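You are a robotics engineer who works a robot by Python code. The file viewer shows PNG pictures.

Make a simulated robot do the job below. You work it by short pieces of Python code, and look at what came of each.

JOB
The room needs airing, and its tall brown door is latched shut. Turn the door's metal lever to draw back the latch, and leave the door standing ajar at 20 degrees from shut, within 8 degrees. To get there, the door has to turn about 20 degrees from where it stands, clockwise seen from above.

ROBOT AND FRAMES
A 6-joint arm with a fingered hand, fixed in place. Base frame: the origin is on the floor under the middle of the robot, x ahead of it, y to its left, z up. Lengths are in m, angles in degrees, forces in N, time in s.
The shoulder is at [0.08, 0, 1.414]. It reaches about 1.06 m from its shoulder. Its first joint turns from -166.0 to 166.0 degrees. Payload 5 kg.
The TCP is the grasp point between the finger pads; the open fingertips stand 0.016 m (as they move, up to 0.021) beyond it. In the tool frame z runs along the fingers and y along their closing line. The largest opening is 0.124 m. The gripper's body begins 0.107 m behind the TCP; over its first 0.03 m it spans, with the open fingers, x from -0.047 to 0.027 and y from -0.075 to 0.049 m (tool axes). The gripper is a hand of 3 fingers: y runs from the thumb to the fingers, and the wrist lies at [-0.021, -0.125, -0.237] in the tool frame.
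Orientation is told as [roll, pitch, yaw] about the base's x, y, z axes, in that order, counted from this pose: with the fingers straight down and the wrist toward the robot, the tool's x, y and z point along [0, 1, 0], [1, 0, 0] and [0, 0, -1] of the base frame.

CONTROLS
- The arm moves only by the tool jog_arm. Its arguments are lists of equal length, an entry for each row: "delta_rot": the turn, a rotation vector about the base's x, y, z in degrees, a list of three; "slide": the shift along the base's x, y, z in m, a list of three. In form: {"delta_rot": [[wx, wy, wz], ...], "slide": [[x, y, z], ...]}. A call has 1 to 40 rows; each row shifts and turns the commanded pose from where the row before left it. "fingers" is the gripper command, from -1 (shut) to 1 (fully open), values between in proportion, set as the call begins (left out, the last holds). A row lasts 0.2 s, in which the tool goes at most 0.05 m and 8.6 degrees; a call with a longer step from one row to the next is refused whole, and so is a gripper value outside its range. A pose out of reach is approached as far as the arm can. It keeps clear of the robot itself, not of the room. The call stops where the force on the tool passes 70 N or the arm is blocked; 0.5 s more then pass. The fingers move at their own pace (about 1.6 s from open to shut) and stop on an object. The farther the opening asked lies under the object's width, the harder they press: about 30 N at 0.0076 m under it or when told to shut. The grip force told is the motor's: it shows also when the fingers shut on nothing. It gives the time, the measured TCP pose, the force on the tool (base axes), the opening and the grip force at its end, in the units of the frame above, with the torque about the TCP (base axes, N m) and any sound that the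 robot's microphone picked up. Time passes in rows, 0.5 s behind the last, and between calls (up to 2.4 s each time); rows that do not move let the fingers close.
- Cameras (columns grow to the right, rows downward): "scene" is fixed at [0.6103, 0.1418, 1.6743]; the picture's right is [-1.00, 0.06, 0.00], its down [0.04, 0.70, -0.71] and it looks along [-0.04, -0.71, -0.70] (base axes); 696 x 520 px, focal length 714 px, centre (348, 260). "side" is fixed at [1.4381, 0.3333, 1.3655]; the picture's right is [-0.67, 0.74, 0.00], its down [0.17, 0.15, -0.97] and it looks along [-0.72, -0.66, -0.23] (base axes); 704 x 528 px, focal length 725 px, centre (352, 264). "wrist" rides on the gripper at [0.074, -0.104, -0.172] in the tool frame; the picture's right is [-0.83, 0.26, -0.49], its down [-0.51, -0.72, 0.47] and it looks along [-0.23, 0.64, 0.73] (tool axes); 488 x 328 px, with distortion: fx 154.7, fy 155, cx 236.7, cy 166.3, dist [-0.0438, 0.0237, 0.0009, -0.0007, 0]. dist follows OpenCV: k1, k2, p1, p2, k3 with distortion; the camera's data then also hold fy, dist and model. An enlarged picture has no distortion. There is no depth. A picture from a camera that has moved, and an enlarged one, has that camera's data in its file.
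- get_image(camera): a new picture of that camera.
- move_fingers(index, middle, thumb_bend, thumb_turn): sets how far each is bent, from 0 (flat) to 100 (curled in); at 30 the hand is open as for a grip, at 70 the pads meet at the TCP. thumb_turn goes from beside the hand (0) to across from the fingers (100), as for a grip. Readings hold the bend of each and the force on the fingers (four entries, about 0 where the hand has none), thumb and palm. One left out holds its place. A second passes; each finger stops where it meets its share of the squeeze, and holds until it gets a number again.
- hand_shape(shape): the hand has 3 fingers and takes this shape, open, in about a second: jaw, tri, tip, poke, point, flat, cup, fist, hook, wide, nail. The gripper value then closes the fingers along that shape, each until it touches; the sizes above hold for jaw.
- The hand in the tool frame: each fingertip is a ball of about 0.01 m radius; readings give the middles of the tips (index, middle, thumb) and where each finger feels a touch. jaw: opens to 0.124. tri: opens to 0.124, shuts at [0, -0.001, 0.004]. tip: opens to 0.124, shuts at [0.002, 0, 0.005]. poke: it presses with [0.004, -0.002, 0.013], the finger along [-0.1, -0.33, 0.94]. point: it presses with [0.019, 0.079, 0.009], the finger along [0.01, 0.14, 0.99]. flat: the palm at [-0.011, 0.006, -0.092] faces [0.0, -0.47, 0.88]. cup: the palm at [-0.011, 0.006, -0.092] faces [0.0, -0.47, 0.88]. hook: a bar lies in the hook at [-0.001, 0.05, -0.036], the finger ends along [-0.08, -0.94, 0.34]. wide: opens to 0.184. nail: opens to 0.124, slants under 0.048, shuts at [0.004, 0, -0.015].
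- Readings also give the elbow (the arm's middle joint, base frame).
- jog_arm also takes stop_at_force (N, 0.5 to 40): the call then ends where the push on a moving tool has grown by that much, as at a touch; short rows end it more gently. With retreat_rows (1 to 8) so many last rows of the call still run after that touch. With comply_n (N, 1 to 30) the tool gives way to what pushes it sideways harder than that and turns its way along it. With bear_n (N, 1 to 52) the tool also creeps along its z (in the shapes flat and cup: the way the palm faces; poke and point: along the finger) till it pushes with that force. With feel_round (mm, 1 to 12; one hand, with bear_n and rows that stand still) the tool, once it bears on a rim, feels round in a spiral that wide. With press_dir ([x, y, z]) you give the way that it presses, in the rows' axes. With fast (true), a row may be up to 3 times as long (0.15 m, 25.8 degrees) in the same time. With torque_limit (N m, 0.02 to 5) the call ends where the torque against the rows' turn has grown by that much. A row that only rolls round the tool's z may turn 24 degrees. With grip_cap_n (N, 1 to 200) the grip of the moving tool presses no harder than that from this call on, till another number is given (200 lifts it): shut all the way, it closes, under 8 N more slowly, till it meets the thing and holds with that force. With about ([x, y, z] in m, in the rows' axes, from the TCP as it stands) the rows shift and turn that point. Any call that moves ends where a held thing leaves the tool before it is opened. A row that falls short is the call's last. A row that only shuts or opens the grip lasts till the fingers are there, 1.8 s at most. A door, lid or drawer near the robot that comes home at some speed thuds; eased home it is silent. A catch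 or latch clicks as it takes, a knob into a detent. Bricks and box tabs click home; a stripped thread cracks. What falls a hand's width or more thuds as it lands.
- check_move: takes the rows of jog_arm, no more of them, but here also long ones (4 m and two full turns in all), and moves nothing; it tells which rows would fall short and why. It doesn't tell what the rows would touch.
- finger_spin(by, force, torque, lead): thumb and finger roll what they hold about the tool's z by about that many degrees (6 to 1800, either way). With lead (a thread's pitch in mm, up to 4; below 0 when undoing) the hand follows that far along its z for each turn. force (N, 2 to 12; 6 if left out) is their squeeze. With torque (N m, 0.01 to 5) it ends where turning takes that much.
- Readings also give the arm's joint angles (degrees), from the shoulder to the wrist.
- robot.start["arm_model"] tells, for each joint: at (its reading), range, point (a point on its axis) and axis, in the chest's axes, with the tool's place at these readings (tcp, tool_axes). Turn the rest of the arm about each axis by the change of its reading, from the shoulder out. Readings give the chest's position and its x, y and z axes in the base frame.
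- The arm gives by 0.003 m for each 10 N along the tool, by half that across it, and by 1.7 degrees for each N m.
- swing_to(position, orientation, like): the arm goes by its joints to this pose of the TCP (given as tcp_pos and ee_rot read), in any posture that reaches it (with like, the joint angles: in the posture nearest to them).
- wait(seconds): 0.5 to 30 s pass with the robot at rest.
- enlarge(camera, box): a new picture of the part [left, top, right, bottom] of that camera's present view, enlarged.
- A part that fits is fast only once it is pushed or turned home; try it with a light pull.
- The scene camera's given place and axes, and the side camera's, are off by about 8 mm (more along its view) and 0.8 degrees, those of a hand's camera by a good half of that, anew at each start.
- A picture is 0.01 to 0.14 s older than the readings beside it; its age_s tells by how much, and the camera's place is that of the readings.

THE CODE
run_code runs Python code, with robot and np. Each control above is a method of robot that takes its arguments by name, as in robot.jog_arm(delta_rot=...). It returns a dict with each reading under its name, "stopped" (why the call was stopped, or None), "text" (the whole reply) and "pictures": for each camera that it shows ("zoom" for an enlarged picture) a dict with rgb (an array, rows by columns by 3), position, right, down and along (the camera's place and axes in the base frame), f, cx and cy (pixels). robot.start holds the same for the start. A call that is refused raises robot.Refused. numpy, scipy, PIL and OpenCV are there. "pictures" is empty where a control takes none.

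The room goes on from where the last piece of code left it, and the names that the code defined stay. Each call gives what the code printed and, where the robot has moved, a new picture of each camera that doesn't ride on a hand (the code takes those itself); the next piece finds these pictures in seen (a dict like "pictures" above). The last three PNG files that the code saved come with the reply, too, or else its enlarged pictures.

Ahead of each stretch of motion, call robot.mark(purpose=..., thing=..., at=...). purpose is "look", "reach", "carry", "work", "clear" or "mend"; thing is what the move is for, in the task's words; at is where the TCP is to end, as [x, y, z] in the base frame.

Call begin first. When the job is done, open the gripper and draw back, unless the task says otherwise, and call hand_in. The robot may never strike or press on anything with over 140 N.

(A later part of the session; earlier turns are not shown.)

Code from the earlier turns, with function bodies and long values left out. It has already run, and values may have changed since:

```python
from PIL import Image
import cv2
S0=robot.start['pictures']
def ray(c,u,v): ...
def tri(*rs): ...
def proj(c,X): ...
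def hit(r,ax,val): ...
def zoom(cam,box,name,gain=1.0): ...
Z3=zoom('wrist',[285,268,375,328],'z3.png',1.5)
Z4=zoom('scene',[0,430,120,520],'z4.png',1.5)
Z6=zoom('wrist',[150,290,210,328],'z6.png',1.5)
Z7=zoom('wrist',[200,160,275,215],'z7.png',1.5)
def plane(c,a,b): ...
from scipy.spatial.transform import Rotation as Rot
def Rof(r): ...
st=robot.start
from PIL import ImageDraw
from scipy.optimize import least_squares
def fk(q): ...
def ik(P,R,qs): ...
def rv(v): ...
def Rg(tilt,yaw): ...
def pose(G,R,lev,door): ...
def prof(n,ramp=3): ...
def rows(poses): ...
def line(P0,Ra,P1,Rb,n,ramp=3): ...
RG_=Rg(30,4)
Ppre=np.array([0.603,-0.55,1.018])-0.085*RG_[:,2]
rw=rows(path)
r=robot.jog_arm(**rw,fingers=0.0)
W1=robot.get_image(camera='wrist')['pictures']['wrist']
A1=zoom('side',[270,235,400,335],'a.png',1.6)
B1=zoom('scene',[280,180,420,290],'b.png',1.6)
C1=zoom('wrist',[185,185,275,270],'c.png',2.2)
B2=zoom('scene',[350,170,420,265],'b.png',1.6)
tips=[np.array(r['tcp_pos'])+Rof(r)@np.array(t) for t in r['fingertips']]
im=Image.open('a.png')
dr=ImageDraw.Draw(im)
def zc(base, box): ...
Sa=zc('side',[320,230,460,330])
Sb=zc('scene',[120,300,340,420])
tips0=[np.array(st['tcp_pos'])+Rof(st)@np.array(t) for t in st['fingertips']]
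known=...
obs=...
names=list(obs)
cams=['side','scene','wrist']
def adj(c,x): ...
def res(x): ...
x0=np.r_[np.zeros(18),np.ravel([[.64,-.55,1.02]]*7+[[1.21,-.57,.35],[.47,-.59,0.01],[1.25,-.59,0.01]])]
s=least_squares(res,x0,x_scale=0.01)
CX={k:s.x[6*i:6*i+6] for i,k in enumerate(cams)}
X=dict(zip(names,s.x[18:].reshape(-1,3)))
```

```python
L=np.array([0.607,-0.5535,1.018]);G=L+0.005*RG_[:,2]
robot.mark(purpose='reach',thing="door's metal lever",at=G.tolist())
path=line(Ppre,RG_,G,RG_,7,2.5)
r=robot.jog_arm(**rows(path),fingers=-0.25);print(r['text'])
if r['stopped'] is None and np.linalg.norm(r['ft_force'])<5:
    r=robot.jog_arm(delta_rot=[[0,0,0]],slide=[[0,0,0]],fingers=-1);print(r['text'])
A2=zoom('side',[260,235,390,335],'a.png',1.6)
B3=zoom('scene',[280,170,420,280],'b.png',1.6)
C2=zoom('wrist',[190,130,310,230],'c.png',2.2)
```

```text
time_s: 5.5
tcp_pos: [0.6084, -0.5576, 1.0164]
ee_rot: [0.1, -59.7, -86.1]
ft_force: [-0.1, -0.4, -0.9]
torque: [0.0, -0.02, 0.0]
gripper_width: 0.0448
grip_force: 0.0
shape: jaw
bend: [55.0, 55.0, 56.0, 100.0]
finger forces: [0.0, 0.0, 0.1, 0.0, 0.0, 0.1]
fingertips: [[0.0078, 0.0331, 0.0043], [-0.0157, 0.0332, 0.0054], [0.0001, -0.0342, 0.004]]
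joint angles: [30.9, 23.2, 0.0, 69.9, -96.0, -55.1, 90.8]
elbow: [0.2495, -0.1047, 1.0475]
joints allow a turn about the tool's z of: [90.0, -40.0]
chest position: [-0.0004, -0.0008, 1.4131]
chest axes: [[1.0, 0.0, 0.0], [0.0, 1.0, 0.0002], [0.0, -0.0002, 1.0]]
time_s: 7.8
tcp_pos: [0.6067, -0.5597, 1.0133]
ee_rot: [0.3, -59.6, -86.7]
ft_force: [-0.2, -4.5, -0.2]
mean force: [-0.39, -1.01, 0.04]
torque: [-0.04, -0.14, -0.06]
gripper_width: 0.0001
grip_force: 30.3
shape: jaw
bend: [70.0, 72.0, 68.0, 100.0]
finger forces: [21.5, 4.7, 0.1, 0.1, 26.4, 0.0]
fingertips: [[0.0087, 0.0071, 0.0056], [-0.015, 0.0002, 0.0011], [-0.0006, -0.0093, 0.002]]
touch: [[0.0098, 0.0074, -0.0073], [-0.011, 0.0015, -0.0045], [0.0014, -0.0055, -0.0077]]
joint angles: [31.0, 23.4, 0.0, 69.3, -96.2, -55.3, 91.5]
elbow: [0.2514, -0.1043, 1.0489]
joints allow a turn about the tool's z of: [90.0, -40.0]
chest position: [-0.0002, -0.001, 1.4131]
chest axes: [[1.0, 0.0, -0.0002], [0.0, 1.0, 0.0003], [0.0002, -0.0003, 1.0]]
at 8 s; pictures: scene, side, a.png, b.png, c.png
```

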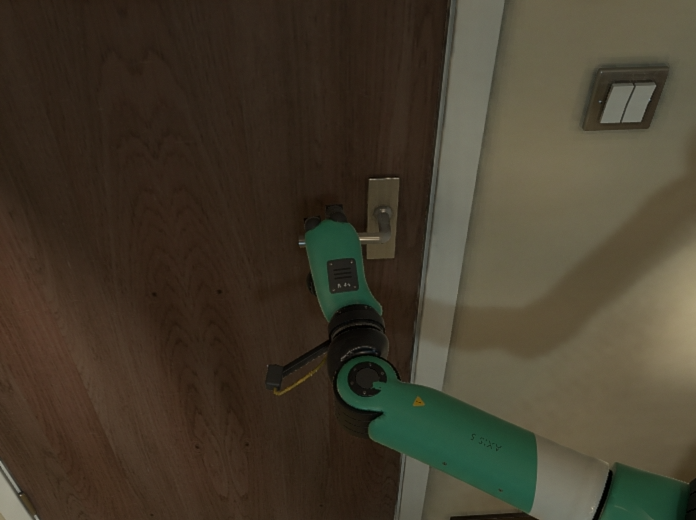

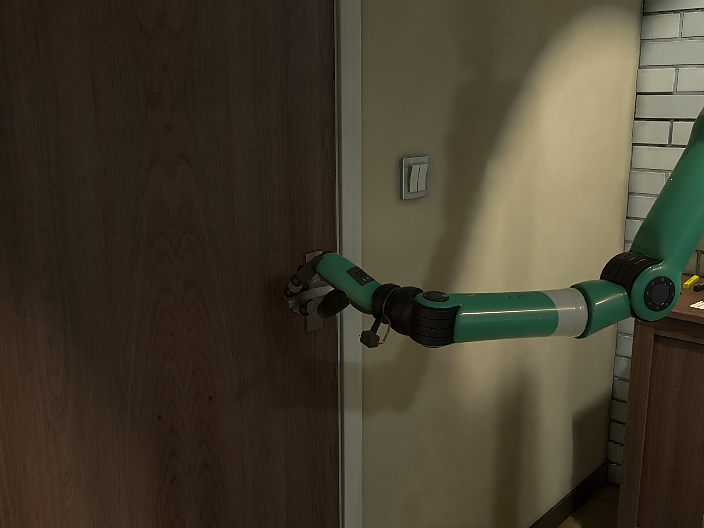

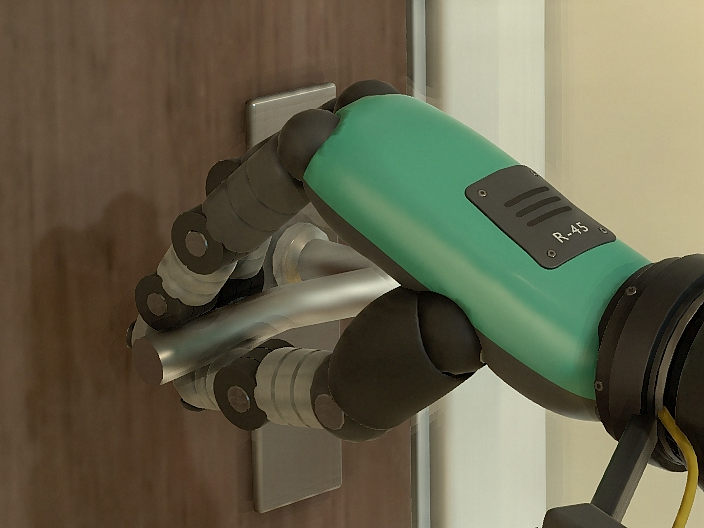

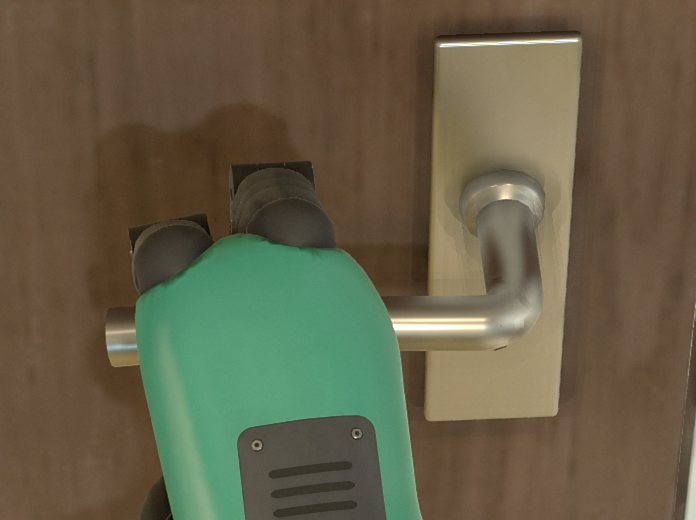

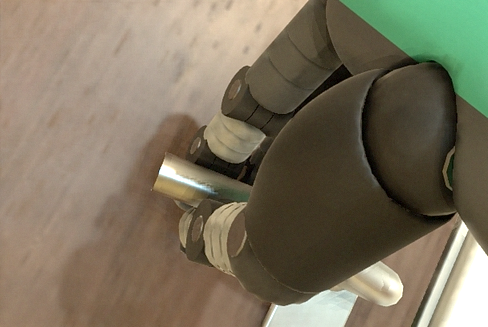

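```python
piv=np.array([0.521,-0.5535,1.019]);H=np.array([1.24,-0.594,0])
LZ0=zoom('scene',[405,195,445,225],'l0.png',2.0)
path=[pose(G,RG_,32*s,0) for s in prof(10,2)]
robot.mark(purpose='work',thing="door's metal lever",at=path[-1][0].tolist())
r=robot.jog_arm(**rows(path),stop_at_force=28);print(r['text']);print(path[-1][0])
LZ1=zoom('scene',[405,195,445,225],'l1.png',2.0)
A3=zoom('side',[260,245,390,345],'a.png',1.6)
```

```text
time_s: 10.4
tcp_pos: [0.5929, -0.5568, 0.9718]
ee_rot: [-48.7, -46.0, -46.0]
ft_force: [-0.4, -0.5, 2.8]
torque: [-0.05, -0.19, -0.02]
gripper_width: 0.0001
grip_force: 30.1
shape: jaw
bend: [71.0, 73.0, 69.0, 100.0]
finger forces: [23.4, 0.0, 0.1, 0.0, 24.6, 0.0]
fingertips: [[0.0097, 0.0055, 0.0055], [-0.0142, -0.0009, 0.0021], [0.0018, -0.0094, 0.0022]]
touch: [[0.0106, 0.0081, -0.0125], -, [0.001, -0.0064, -0.0089]]
joint angles: [31.0, 23.0, 0.0, 66.2, -95.5, -52.1, 62.5]
elbow: [0.2482, -0.0993, 1.0472]
joints allow a turn about the tool's z of: [40.0, -160.0]
chest position: [-0.0006, -0.0006, 1.4131]
chest axes: [[1.0, 0.0, 0.0002], [0.0, 1.0, 0.0], [-0.0002, 0.0, 1.0]]
[ 0.59233358 -0.55781958  0.97029871]
at 10 s; pictures: scene, side, l0.png, l1.png, a.png
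```

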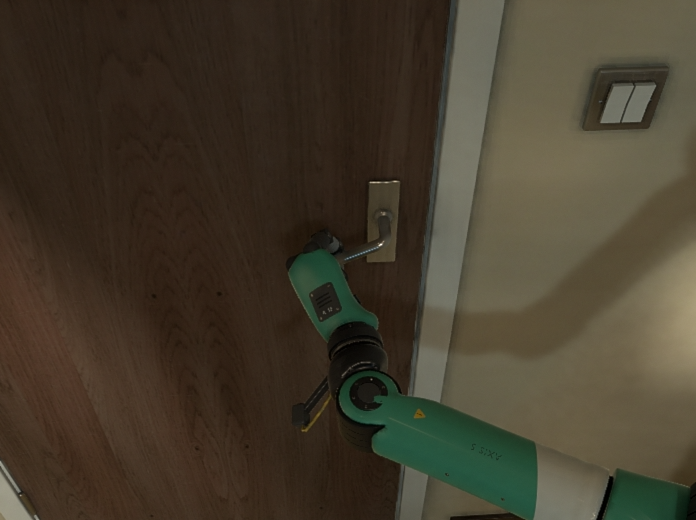

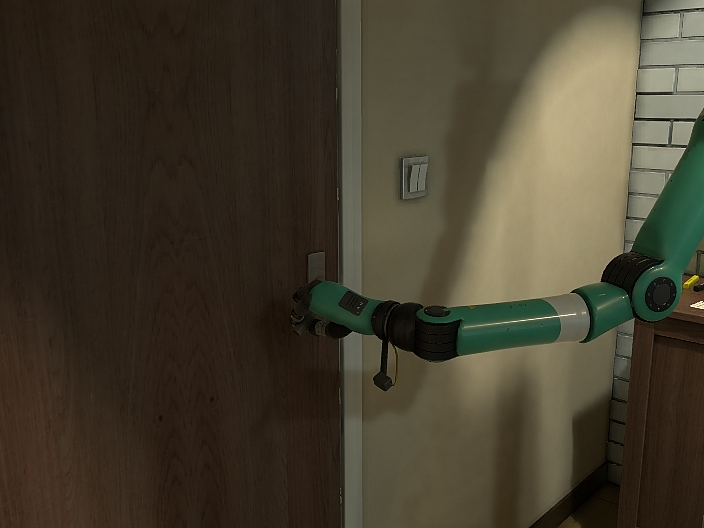

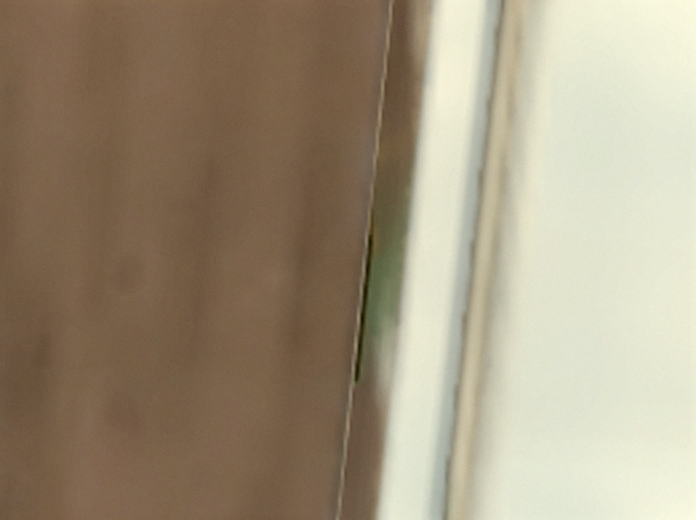

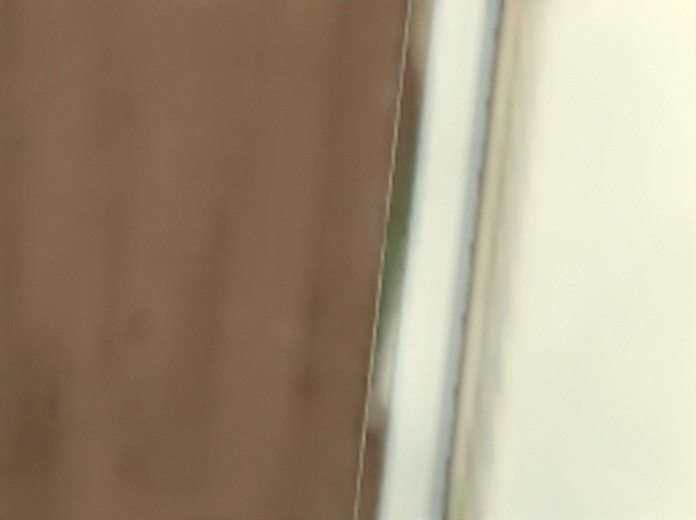

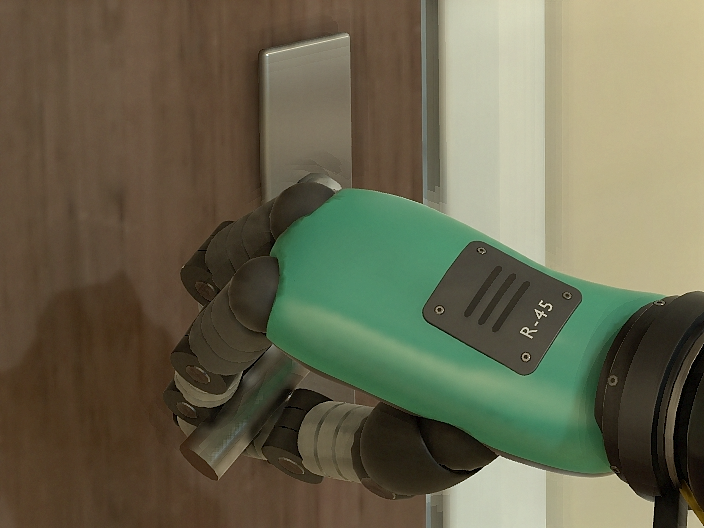

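```python
path=[pose(G,RG_,32+18*s,0) for s in prof(8,1.5)]
robot.mark(purpose='work',thing="door's metal lever",at=path[-1][0].tolist())
r=robot.jog_arm(**rows(path),stop_at_force=7);print(r['text']);print(r['stopped'])
print(np.degrees(Rot.from_matrix(Rof(r)@RG_.T).as_rotvec()))
B4=zoom('scene',[310,170,450,280],'b.png',1.6)
A4=zoom('side',[260,245,390,345],'a.png',1.6)
```

```text
time_s: 12.3
tcp_pos: [0.5828, -0.5579, 0.9602]
ee_rot: [-59.9, -36.3, -38.8]
ft_force: [1.0, -1.2, 1.7]
torque: [0.04, -0.04, -0.08]
gripper_width: 0.0001
grip_force: 30.0
shape: jaw
bend: [71.0, 73.0, 70.0, 100.0]
finger forces: [2.5, 0.0, 0.1, 0.0, 0.0, 0.0]
fingertips: [[0.0076, 0.0052, 0.0051], [-0.0142, -0.0009, 0.0021], [0.0001, -0.0065, 0.0016]]
touch: [[0.012, 0.0137, -0.0337], -, -]
joint angles: [31.1, 22.8, 0.0, 65.4, -94.0, -51.6, 49.8]
elbow: [0.2483, -0.1041, 1.0466]
joints allow a turn about the tool's z of: [40.0, -140.0]
chest position: [-0.0004, -0.0006, 1.4131]
chest axes: [[1.0, 0.0, 0.0], [0.0, 1.0, 0.0], [0.0, 0.0, 1.0]]
stopped in row 7: the force on the tool changed by as much as was asked; the commanded pose now lies on the row's line, as far along as the tool got
stopped in row 7: the force on the tool changed by as much as was asked; the commanded pose now lies on the row's line, as far along as the tool got
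[ 0.39512068 44.37232067 -0.15114276]
at 13 s; pictures: scene, side, b.png, a.png
```

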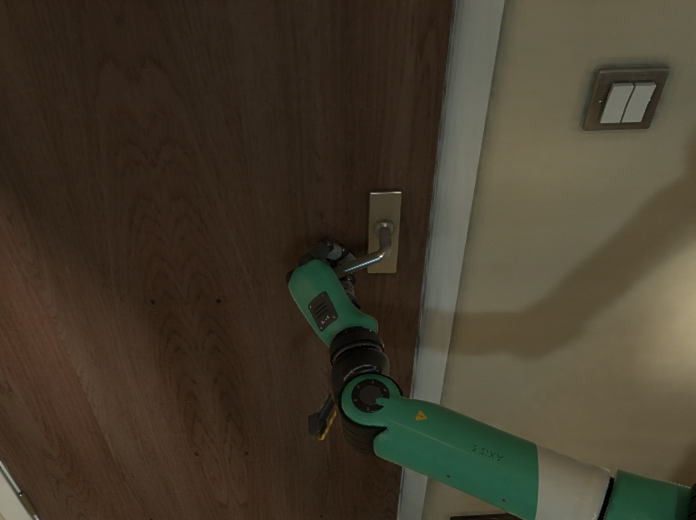

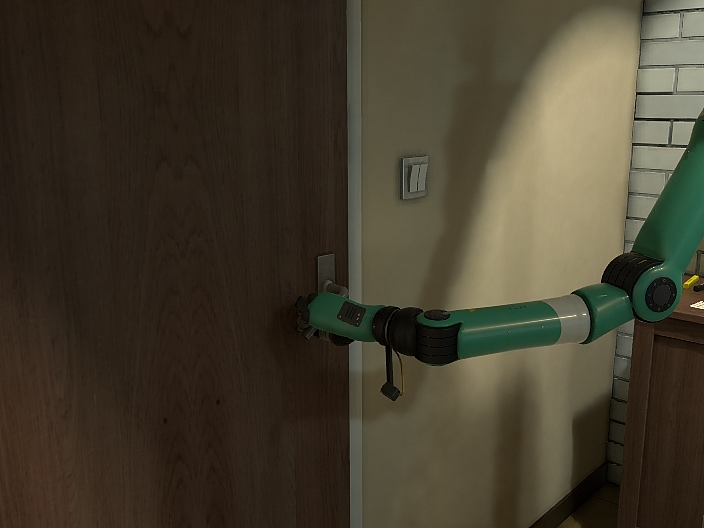

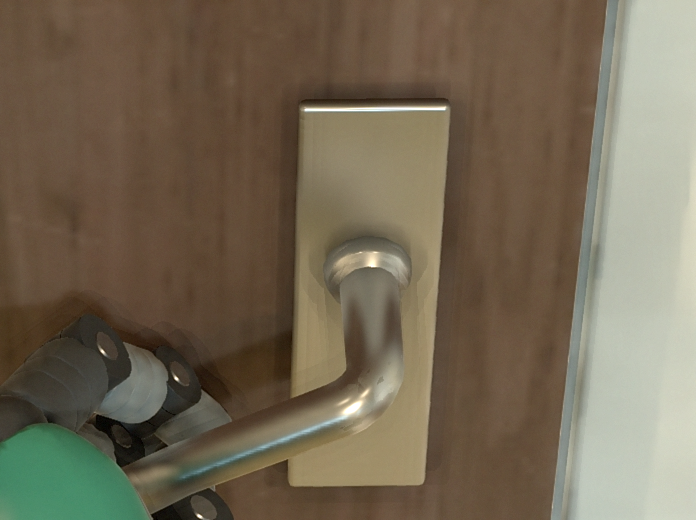

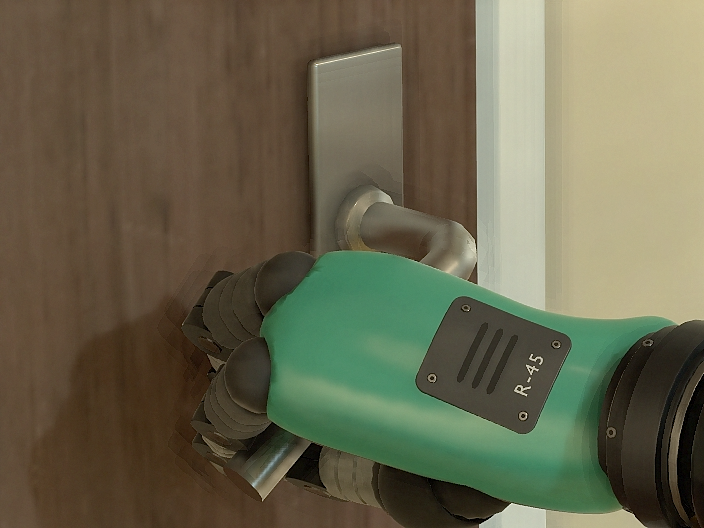

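```python
def T(*a): return tri(*[ray(adj(c,CX[k]),*uv) for k,c,uv in a])
def dang(P,P0):
    a=P[:2]-H[:2];b=P0[:2]-H[:2];return -np.degrees(np.arctan2(b[0]*a[1]-b[1]*a[0],a@b))
P_,e=T(('side',A4,(314,62)),('scene',B4,(301,107)));print(P_,e,dang(P_,X['ptl']))
P_,e=T(('side',A4,(452,245)),('scene',B4,(372,392)));print(P_,e,dang(P_,X['elb']))
# lever angle
a=hit(ray(adj(B4,CX['scene']),150,484),1,P_[1]);print(a,np.degrees(np.arctan2(P_[2]-a[2],a[0]-P_[0])))
C4=zoom('wrist',[170,130,310,250],'c.png',2.2)
```

```text
[ 0.54153884 -0.57056415  1.07899388] [np.float64(0.0009799729781940858), np.float64(0.000979972978194112)] 2.6015721148627367
[ 0.52509589 -0.52049759  1.01925737] [np.float64(0.0005026617218969464), np.float64(0.0005026617218970259)] 2.661758180915439
[ 0.58675646 -0.52049759  0.98558198] 28.640784153988832
at 13 s; pictures: c.png
```

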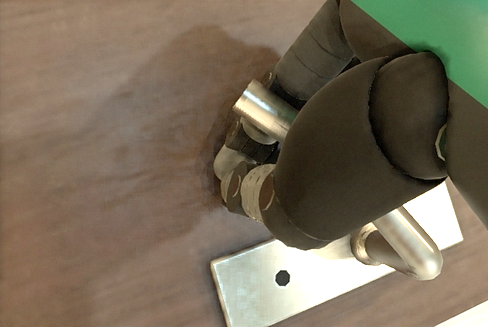

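```python
from scipy.interpolate import PchipInterpolator
P0,Ra=pose(G,RG_,44.4,0);off=np.array(r['tcp_pos'])-P0;print(off)
lev=PchipInterpolator([0,2.5,6,15,25],[44.4,34,27,0.5,0.5])
n=26;tt=np.linspace(0,1,n+1);v=np.minimum(1,np.minimum((tt[1:]-0.3/n)/0.2,(1-tt[:-1]-0.3/n)/0.35));ss=np.r_[0,np.cumsum(v)/v.sum()]
DA=19.3
path=[pose(G,RG_,float(lev(DA*s)),DA*s) for s in ss]
path=[(P_+off*0.5*(1-s),R_) for (P_,R_),s in zip(path,ss)]
rw=rows(path);print(np.linalg.norm(rw['slide'],axis=1).round(4),np.linalg.norm(rw['delta_rot'],axis=1).max())
c=robot.check_move(**rw);print(c['text'])
if 'every row is in reach' in c['text']:
    robot.mark(purpose='work',thing='tall brown door',at=path[-1][0].tolist())
    r=robot.jog_arm(**rw);print(r['text']);print(path[-1][0])
    C5=zoom('wrist',[170,130,310,270],'c.png',2.0)
```

```text
[ 2.58836163e-03 -8.04209529e-05  4.08303805e-03]
[0.0019 0.0046 0.0071 0.0094 0.0113 0.0119 0.0117 0.0117 0.0119 0.0123
 0.0126 0.0127 0.0126 0.0124 0.012  0.0116 0.0112 0.0106 0.0094 0.0082
 0.0069 0.0057 0.0045 0.0033 0.0021 0.0009] 4.066796764455079
every row is in reach
fingertips at the last pose, as now bent (base frame): [[0.661, -0.358, 1.016], [0.641, -0.347, 1.014], [0.655, -0.347, 1.009]]
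time_s: 18.0
tcp_pos: [0.6553, -0.3517, 1.0108]
ee_rot: [-0.8, -61.0, -104.2]
ft_force: [-1.7, -0.1, -24.6]
torque: [-0.76, 0.2, 0.07]
gripper_width: 0.0001
grip_force: 30.3
shape: jaw
bend: [71.0, 73.0, 69.0, 100.0]
finger forces: [0.0, 0.1, 0.0, 0.0, 24.0, 0.0]
fingertips: [[0.009, 0.0007, 0.0043], [-0.0162, -0.0041, 0.0007], [-0.0012, -0.0105, 0.0028]]
touch: [-, -, [0.0025, -0.0145, -0.0298]]
joint angles: [8.0, 34.4, 0.0, 49.8, -97.3, -97.8, 94.4]
elbow: [0.3452, -0.0361, 1.0941]
joints allow a turn about the tool's z of: [20.0, -220.0]
chest position: [-0.0003, -0.0012, 1.414]
chest axes: [[1.0, 0.0, -0.0007], [0.0, 1.0, 0.0003], [0.0007, -0.0003, 1.0]]
heard: thud
[ 0.6547853  -0.35072593  1.01474702]
at 18 s; pictures: scene, side, c.png
```

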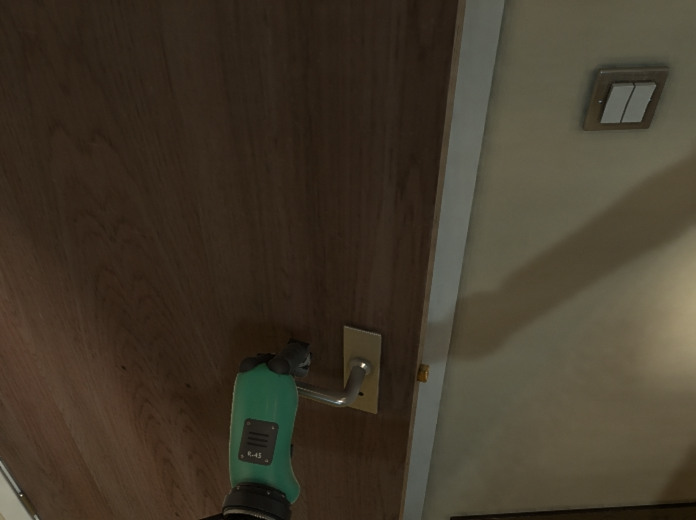

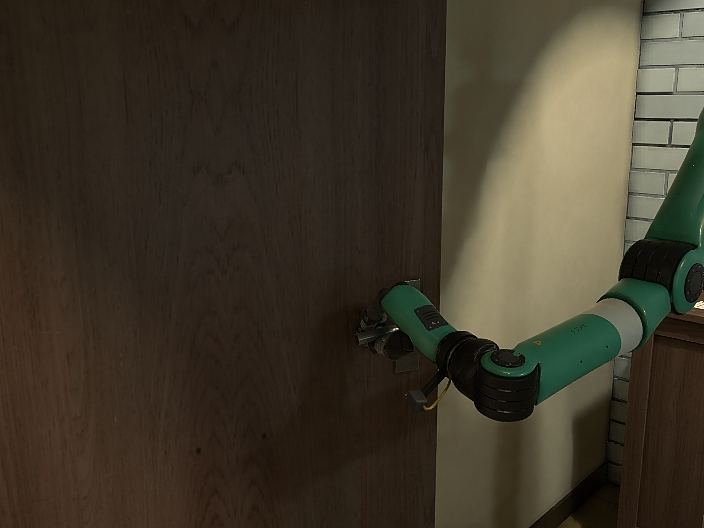

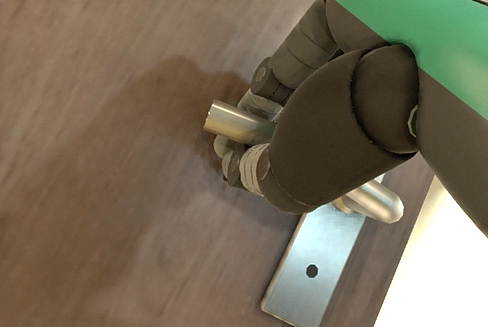

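```python
A5=zoom('side',[335,270,465,380],'a.png',1.8)
B5=zoom('scene',[280,315,440,425],'b.png',1.8)
r2=r
```

```text
at 18 s; pictures: a.png, b.png
```

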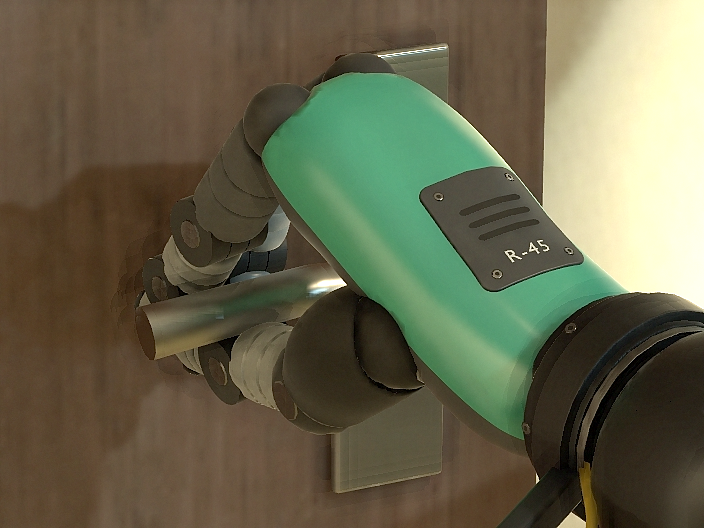

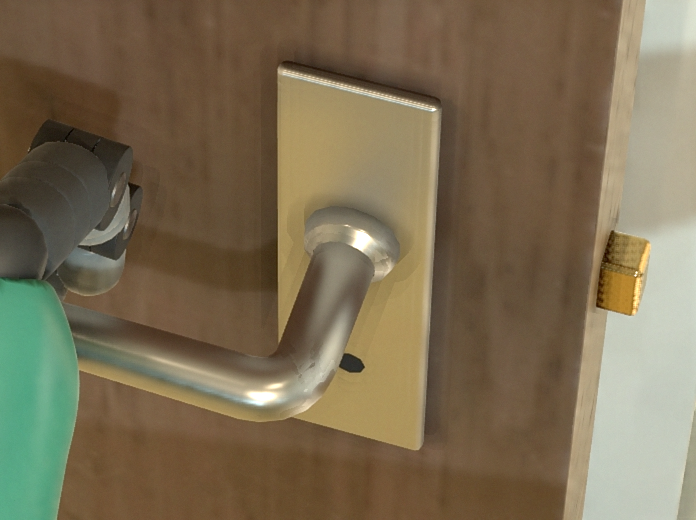

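```python
P_,e=T(('side',A5,(441,473)),('scene',B5,(422,449)));print(P_,e,dang(P_,X['pbr']))
Pt,e=T(('side',A5,(146,332)),('wrist',C5,(210,116)));print(Pt,e,dang(Pt,X['tip']))
Pe=hit(ray(adj(B5,CX['scene']),293,380),2,X['elb'][2]);print(Pe,dang(Pe,X['elb']))
da=dang(P_,X['pbr'])
Pc=np.array(r['tcp_pos']);Rc=Rof(r)
Ln=rv([0,0,-da])@(L-H)+H;nrm=rv([0,0,-da])@np.array([0,1,0.])
print('lever in tool',Rc.T@(Ln-Pc),Rc.T@(Pt-Pc),'tcp to door face',(Pc-Ln)@nrm+0.053,Rc.T@nrm)
Pend=Pc+0.11*nrm+np.array([-0.03,0,0.05])
Rend=rv([0,0,10])@Rc
print(ik(Pend,Rend,r['joint angles']),Pend)
```

```text
[ 0.54903502 -0.33388368  0.92952234] [np.float64(0.0003096095802468326), np.float64(0.00030960958024689916)] 21.237460236433567
[ 0.69661093 -0.33504263  1.01750248] [np.float64(9.215068166433112e-05), np.float64(9.21506816641231e-05)] 21.618590214430753
[ 0.58729391 -0.29901727  1.0184026 ] 21.11157656744898
lever in tool [ 0.00263353 -0.00644526 -0.0265181 ] [ 0.03559269 -0.00687978 -0.02673599] tcp to door face 0.026546472182496398 [ 0.11038671 -0.48115719 -0.86965656]
(array([ -2.00639504,  26.00711946,   0.        ,  71.58017204,
       -98.88104779, -95.67183707,  81.10607434]), np.float64(9.996033057941695e-12)) [ 0.66514575 -0.24917041  1.0608    ]
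at 18 s; pictures: none, as the robot has not moved
```

```python
dn=np.array([0,0,-1.]);bk=-Rc[:,2];far=bk+np.array([-0.3,0,0]);far/=np.linalg.norm(far)
sl=[0.003*nrm+0.004*dn,0.005*nrm+0.001*dn,0.006*nrm,0.007*bk,0.012*bk,0.018*bk,0.023*far,0.025*far,0.022*far,0.015*far,0.006*far]
dr=[[0,0,w_] for w_ in [0,0,0,0,0,0.5,1.5,2,2,1.5,0.5]]
rw=dict(slide=[s_.tolist() for s_ in sl],delta_rot=dr)
c=robot.check_move(**rw);print(c['text'])
if 'every row is in reach' in c['text']:
    robot.mark(purpose='clear',thing="door's metal lever",at=(Pc+np.sum(sl,0)).tolist())
    r=robot.jog_arm(**rw,fingers=1.0);print(r['text'])
    A6=zoom('side',[335,270,465,380],'a.png',1.8)
    B6=zoom('scene',[280,315,440,425],'b.png',1.8)
```

```text
every row is in reach
fingertips at the last pose, as now bent (base frame): [[0.671, -0.232, 1.072], [0.647, -0.224, 1.069], [0.662, -0.225, 1.063]]
time_s: 20.6
tcp_pos: [0.6638, -0.2282, 1.073]
ee_rot: [-0.7, -59.7, -96.9]
ft_force: [0.8, 0.3, -0.4]
torque: [0.04, 0.0, -0.02]
gripper_width: 0.121
grip_force: 0.1
shape: jaw
bend: [31.0, 30.0, 30.0, 97.0]
finger forces: [0.0, 0.0, 0.1, 0.1, 0.0, 0.1]
fingertips: [[0.0095, 0.0703, 0.0044], [-0.0159, 0.0718, 0.0052], [-0.0003, -0.0737, 0.0015]]
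joint angles: [-4.0, 27.8, 0.0, 71.6, -98.5, -100.1, 78.8]
elbow: [0.3095, 0.0148, 1.0677]
joints allow a turn about the tool's z of: [20.0, -160.0]
chest position: [0.0003, -0.0004, 1.4135]
chest axes: [[1.0, 0.0, 0.0], [0.0, 1.0, 0.0], [0.0, 0.0, 1.0]]
at 21 s; pictures: scene, side, a.png, b.png
```

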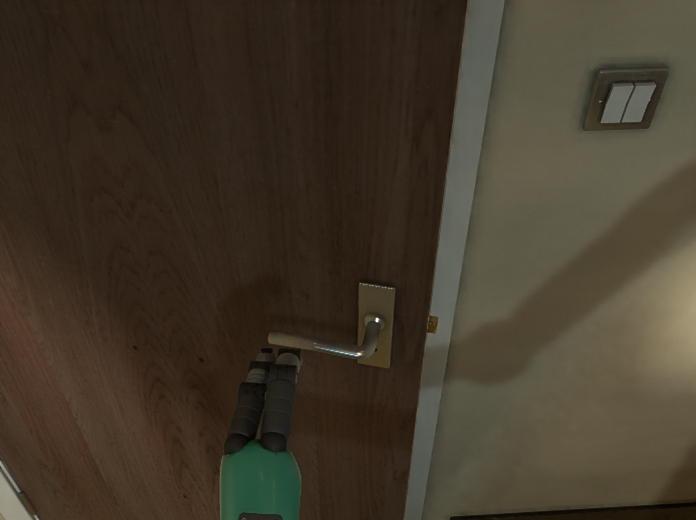

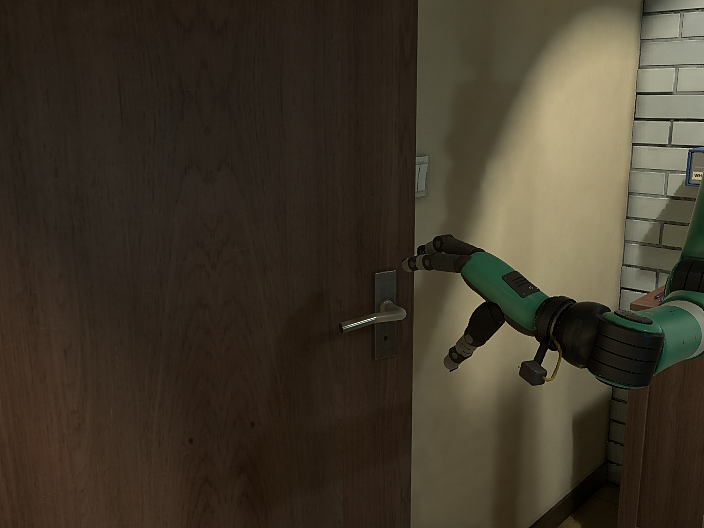

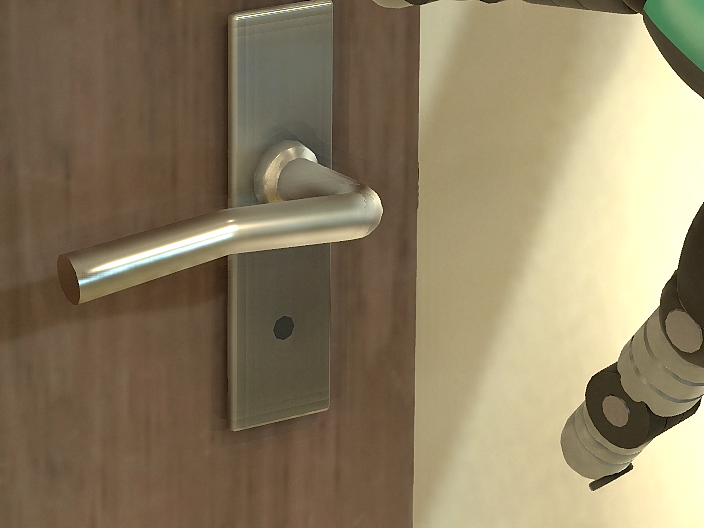

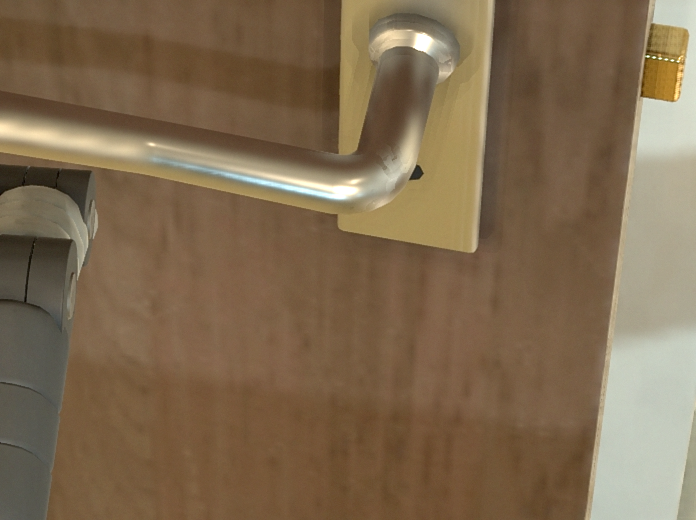

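```python
P_,e=T(('side',A6,(329,408)),('scene',B6,(477,252)));print(P_,e,dang(P_,X['pbr']))
A7=zoom('side',[335,270,465,380],'a.png',1.8)
r=robot.wait(seconds=2);print(r['time_s'],r['ft_force'],r['text'][-60:])
A8=zoom('side',[335,270,465,380],'a2.png',1.8)
B8=zoom('scene',[280,315,440,425],'b.png',1.8)
g=lambda z:cv2.cvtColor(z['rgb'],cv2.COLOR_RGB2GRAY).astype(np.float32)
for z in (A7,A8):
    m=cv2.matchTemplate(g(z),g(A6)[130:440,220:390],cv2.TM_CCOEFF_NORMED);print(np.unravel_index(m.argmax(),m.shape),m.max())
```

```text
[ 0.52709907 -0.40015286  0.929967  ] [np.float64(6.759204288366476e-05), np.float64(6.759204288382736e-05)] 15.820121584750115
22.6 [-0.7, -0.2, -0.3] st axes: [[1.0, 0.0, 0.0], [0.0, 1.0, 0.0], [0.0, 0.0, 1.0]]
(np.int64(130), np.int64(220)) 0.9986847
(np.int64(130), np.int64(220)) 0.9986725
at 23 s; pictures: scene, side, a.png, a2.png, b.png
```

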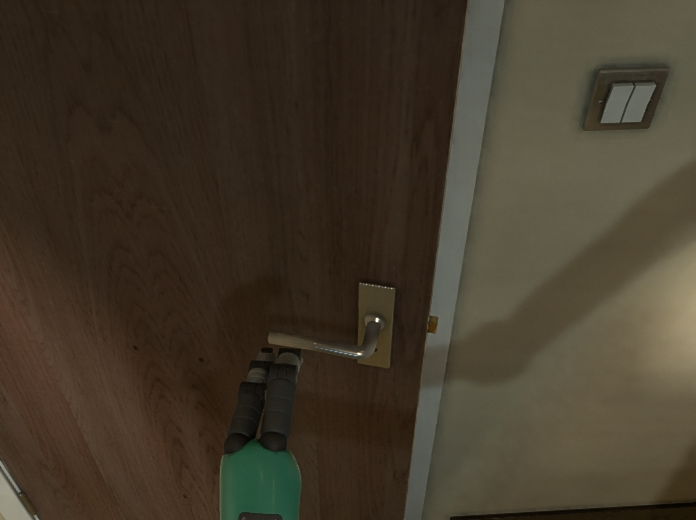

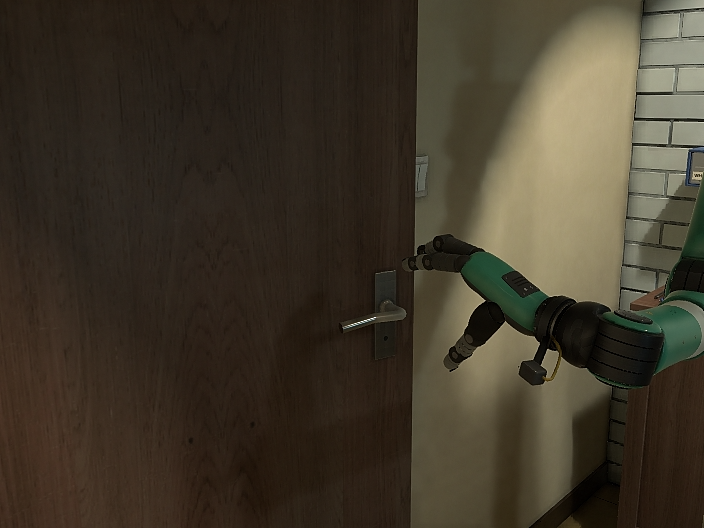

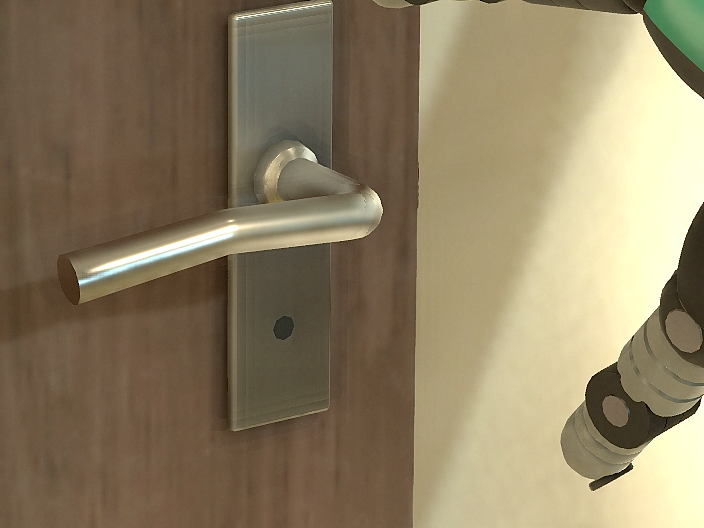

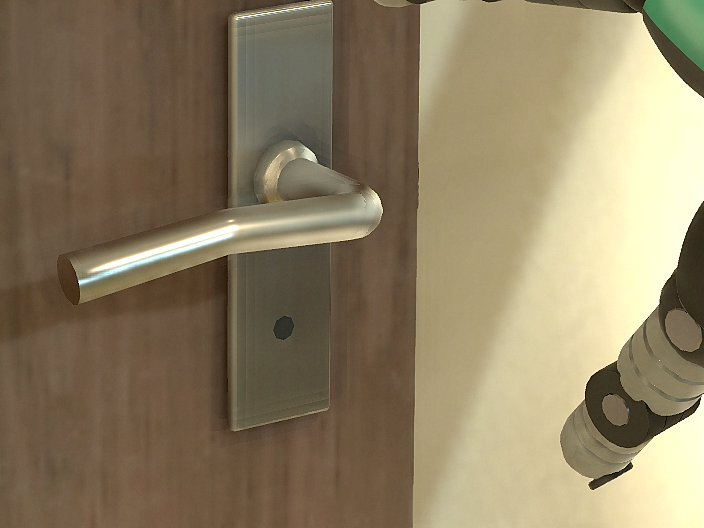

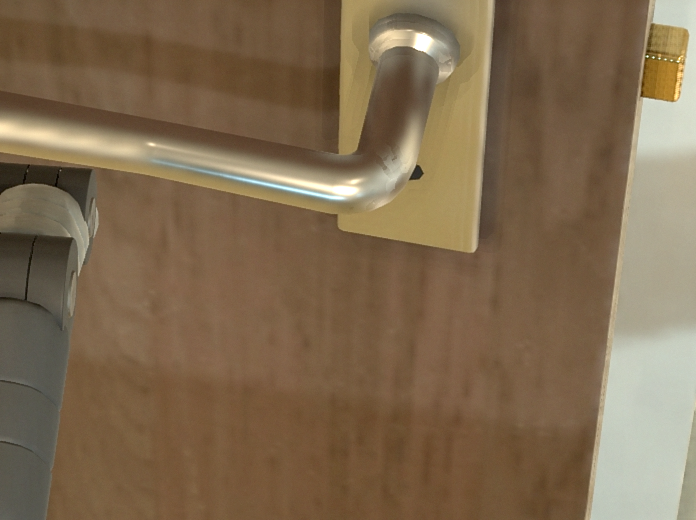

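Request:
hand_in()

```text
Handed in.
```

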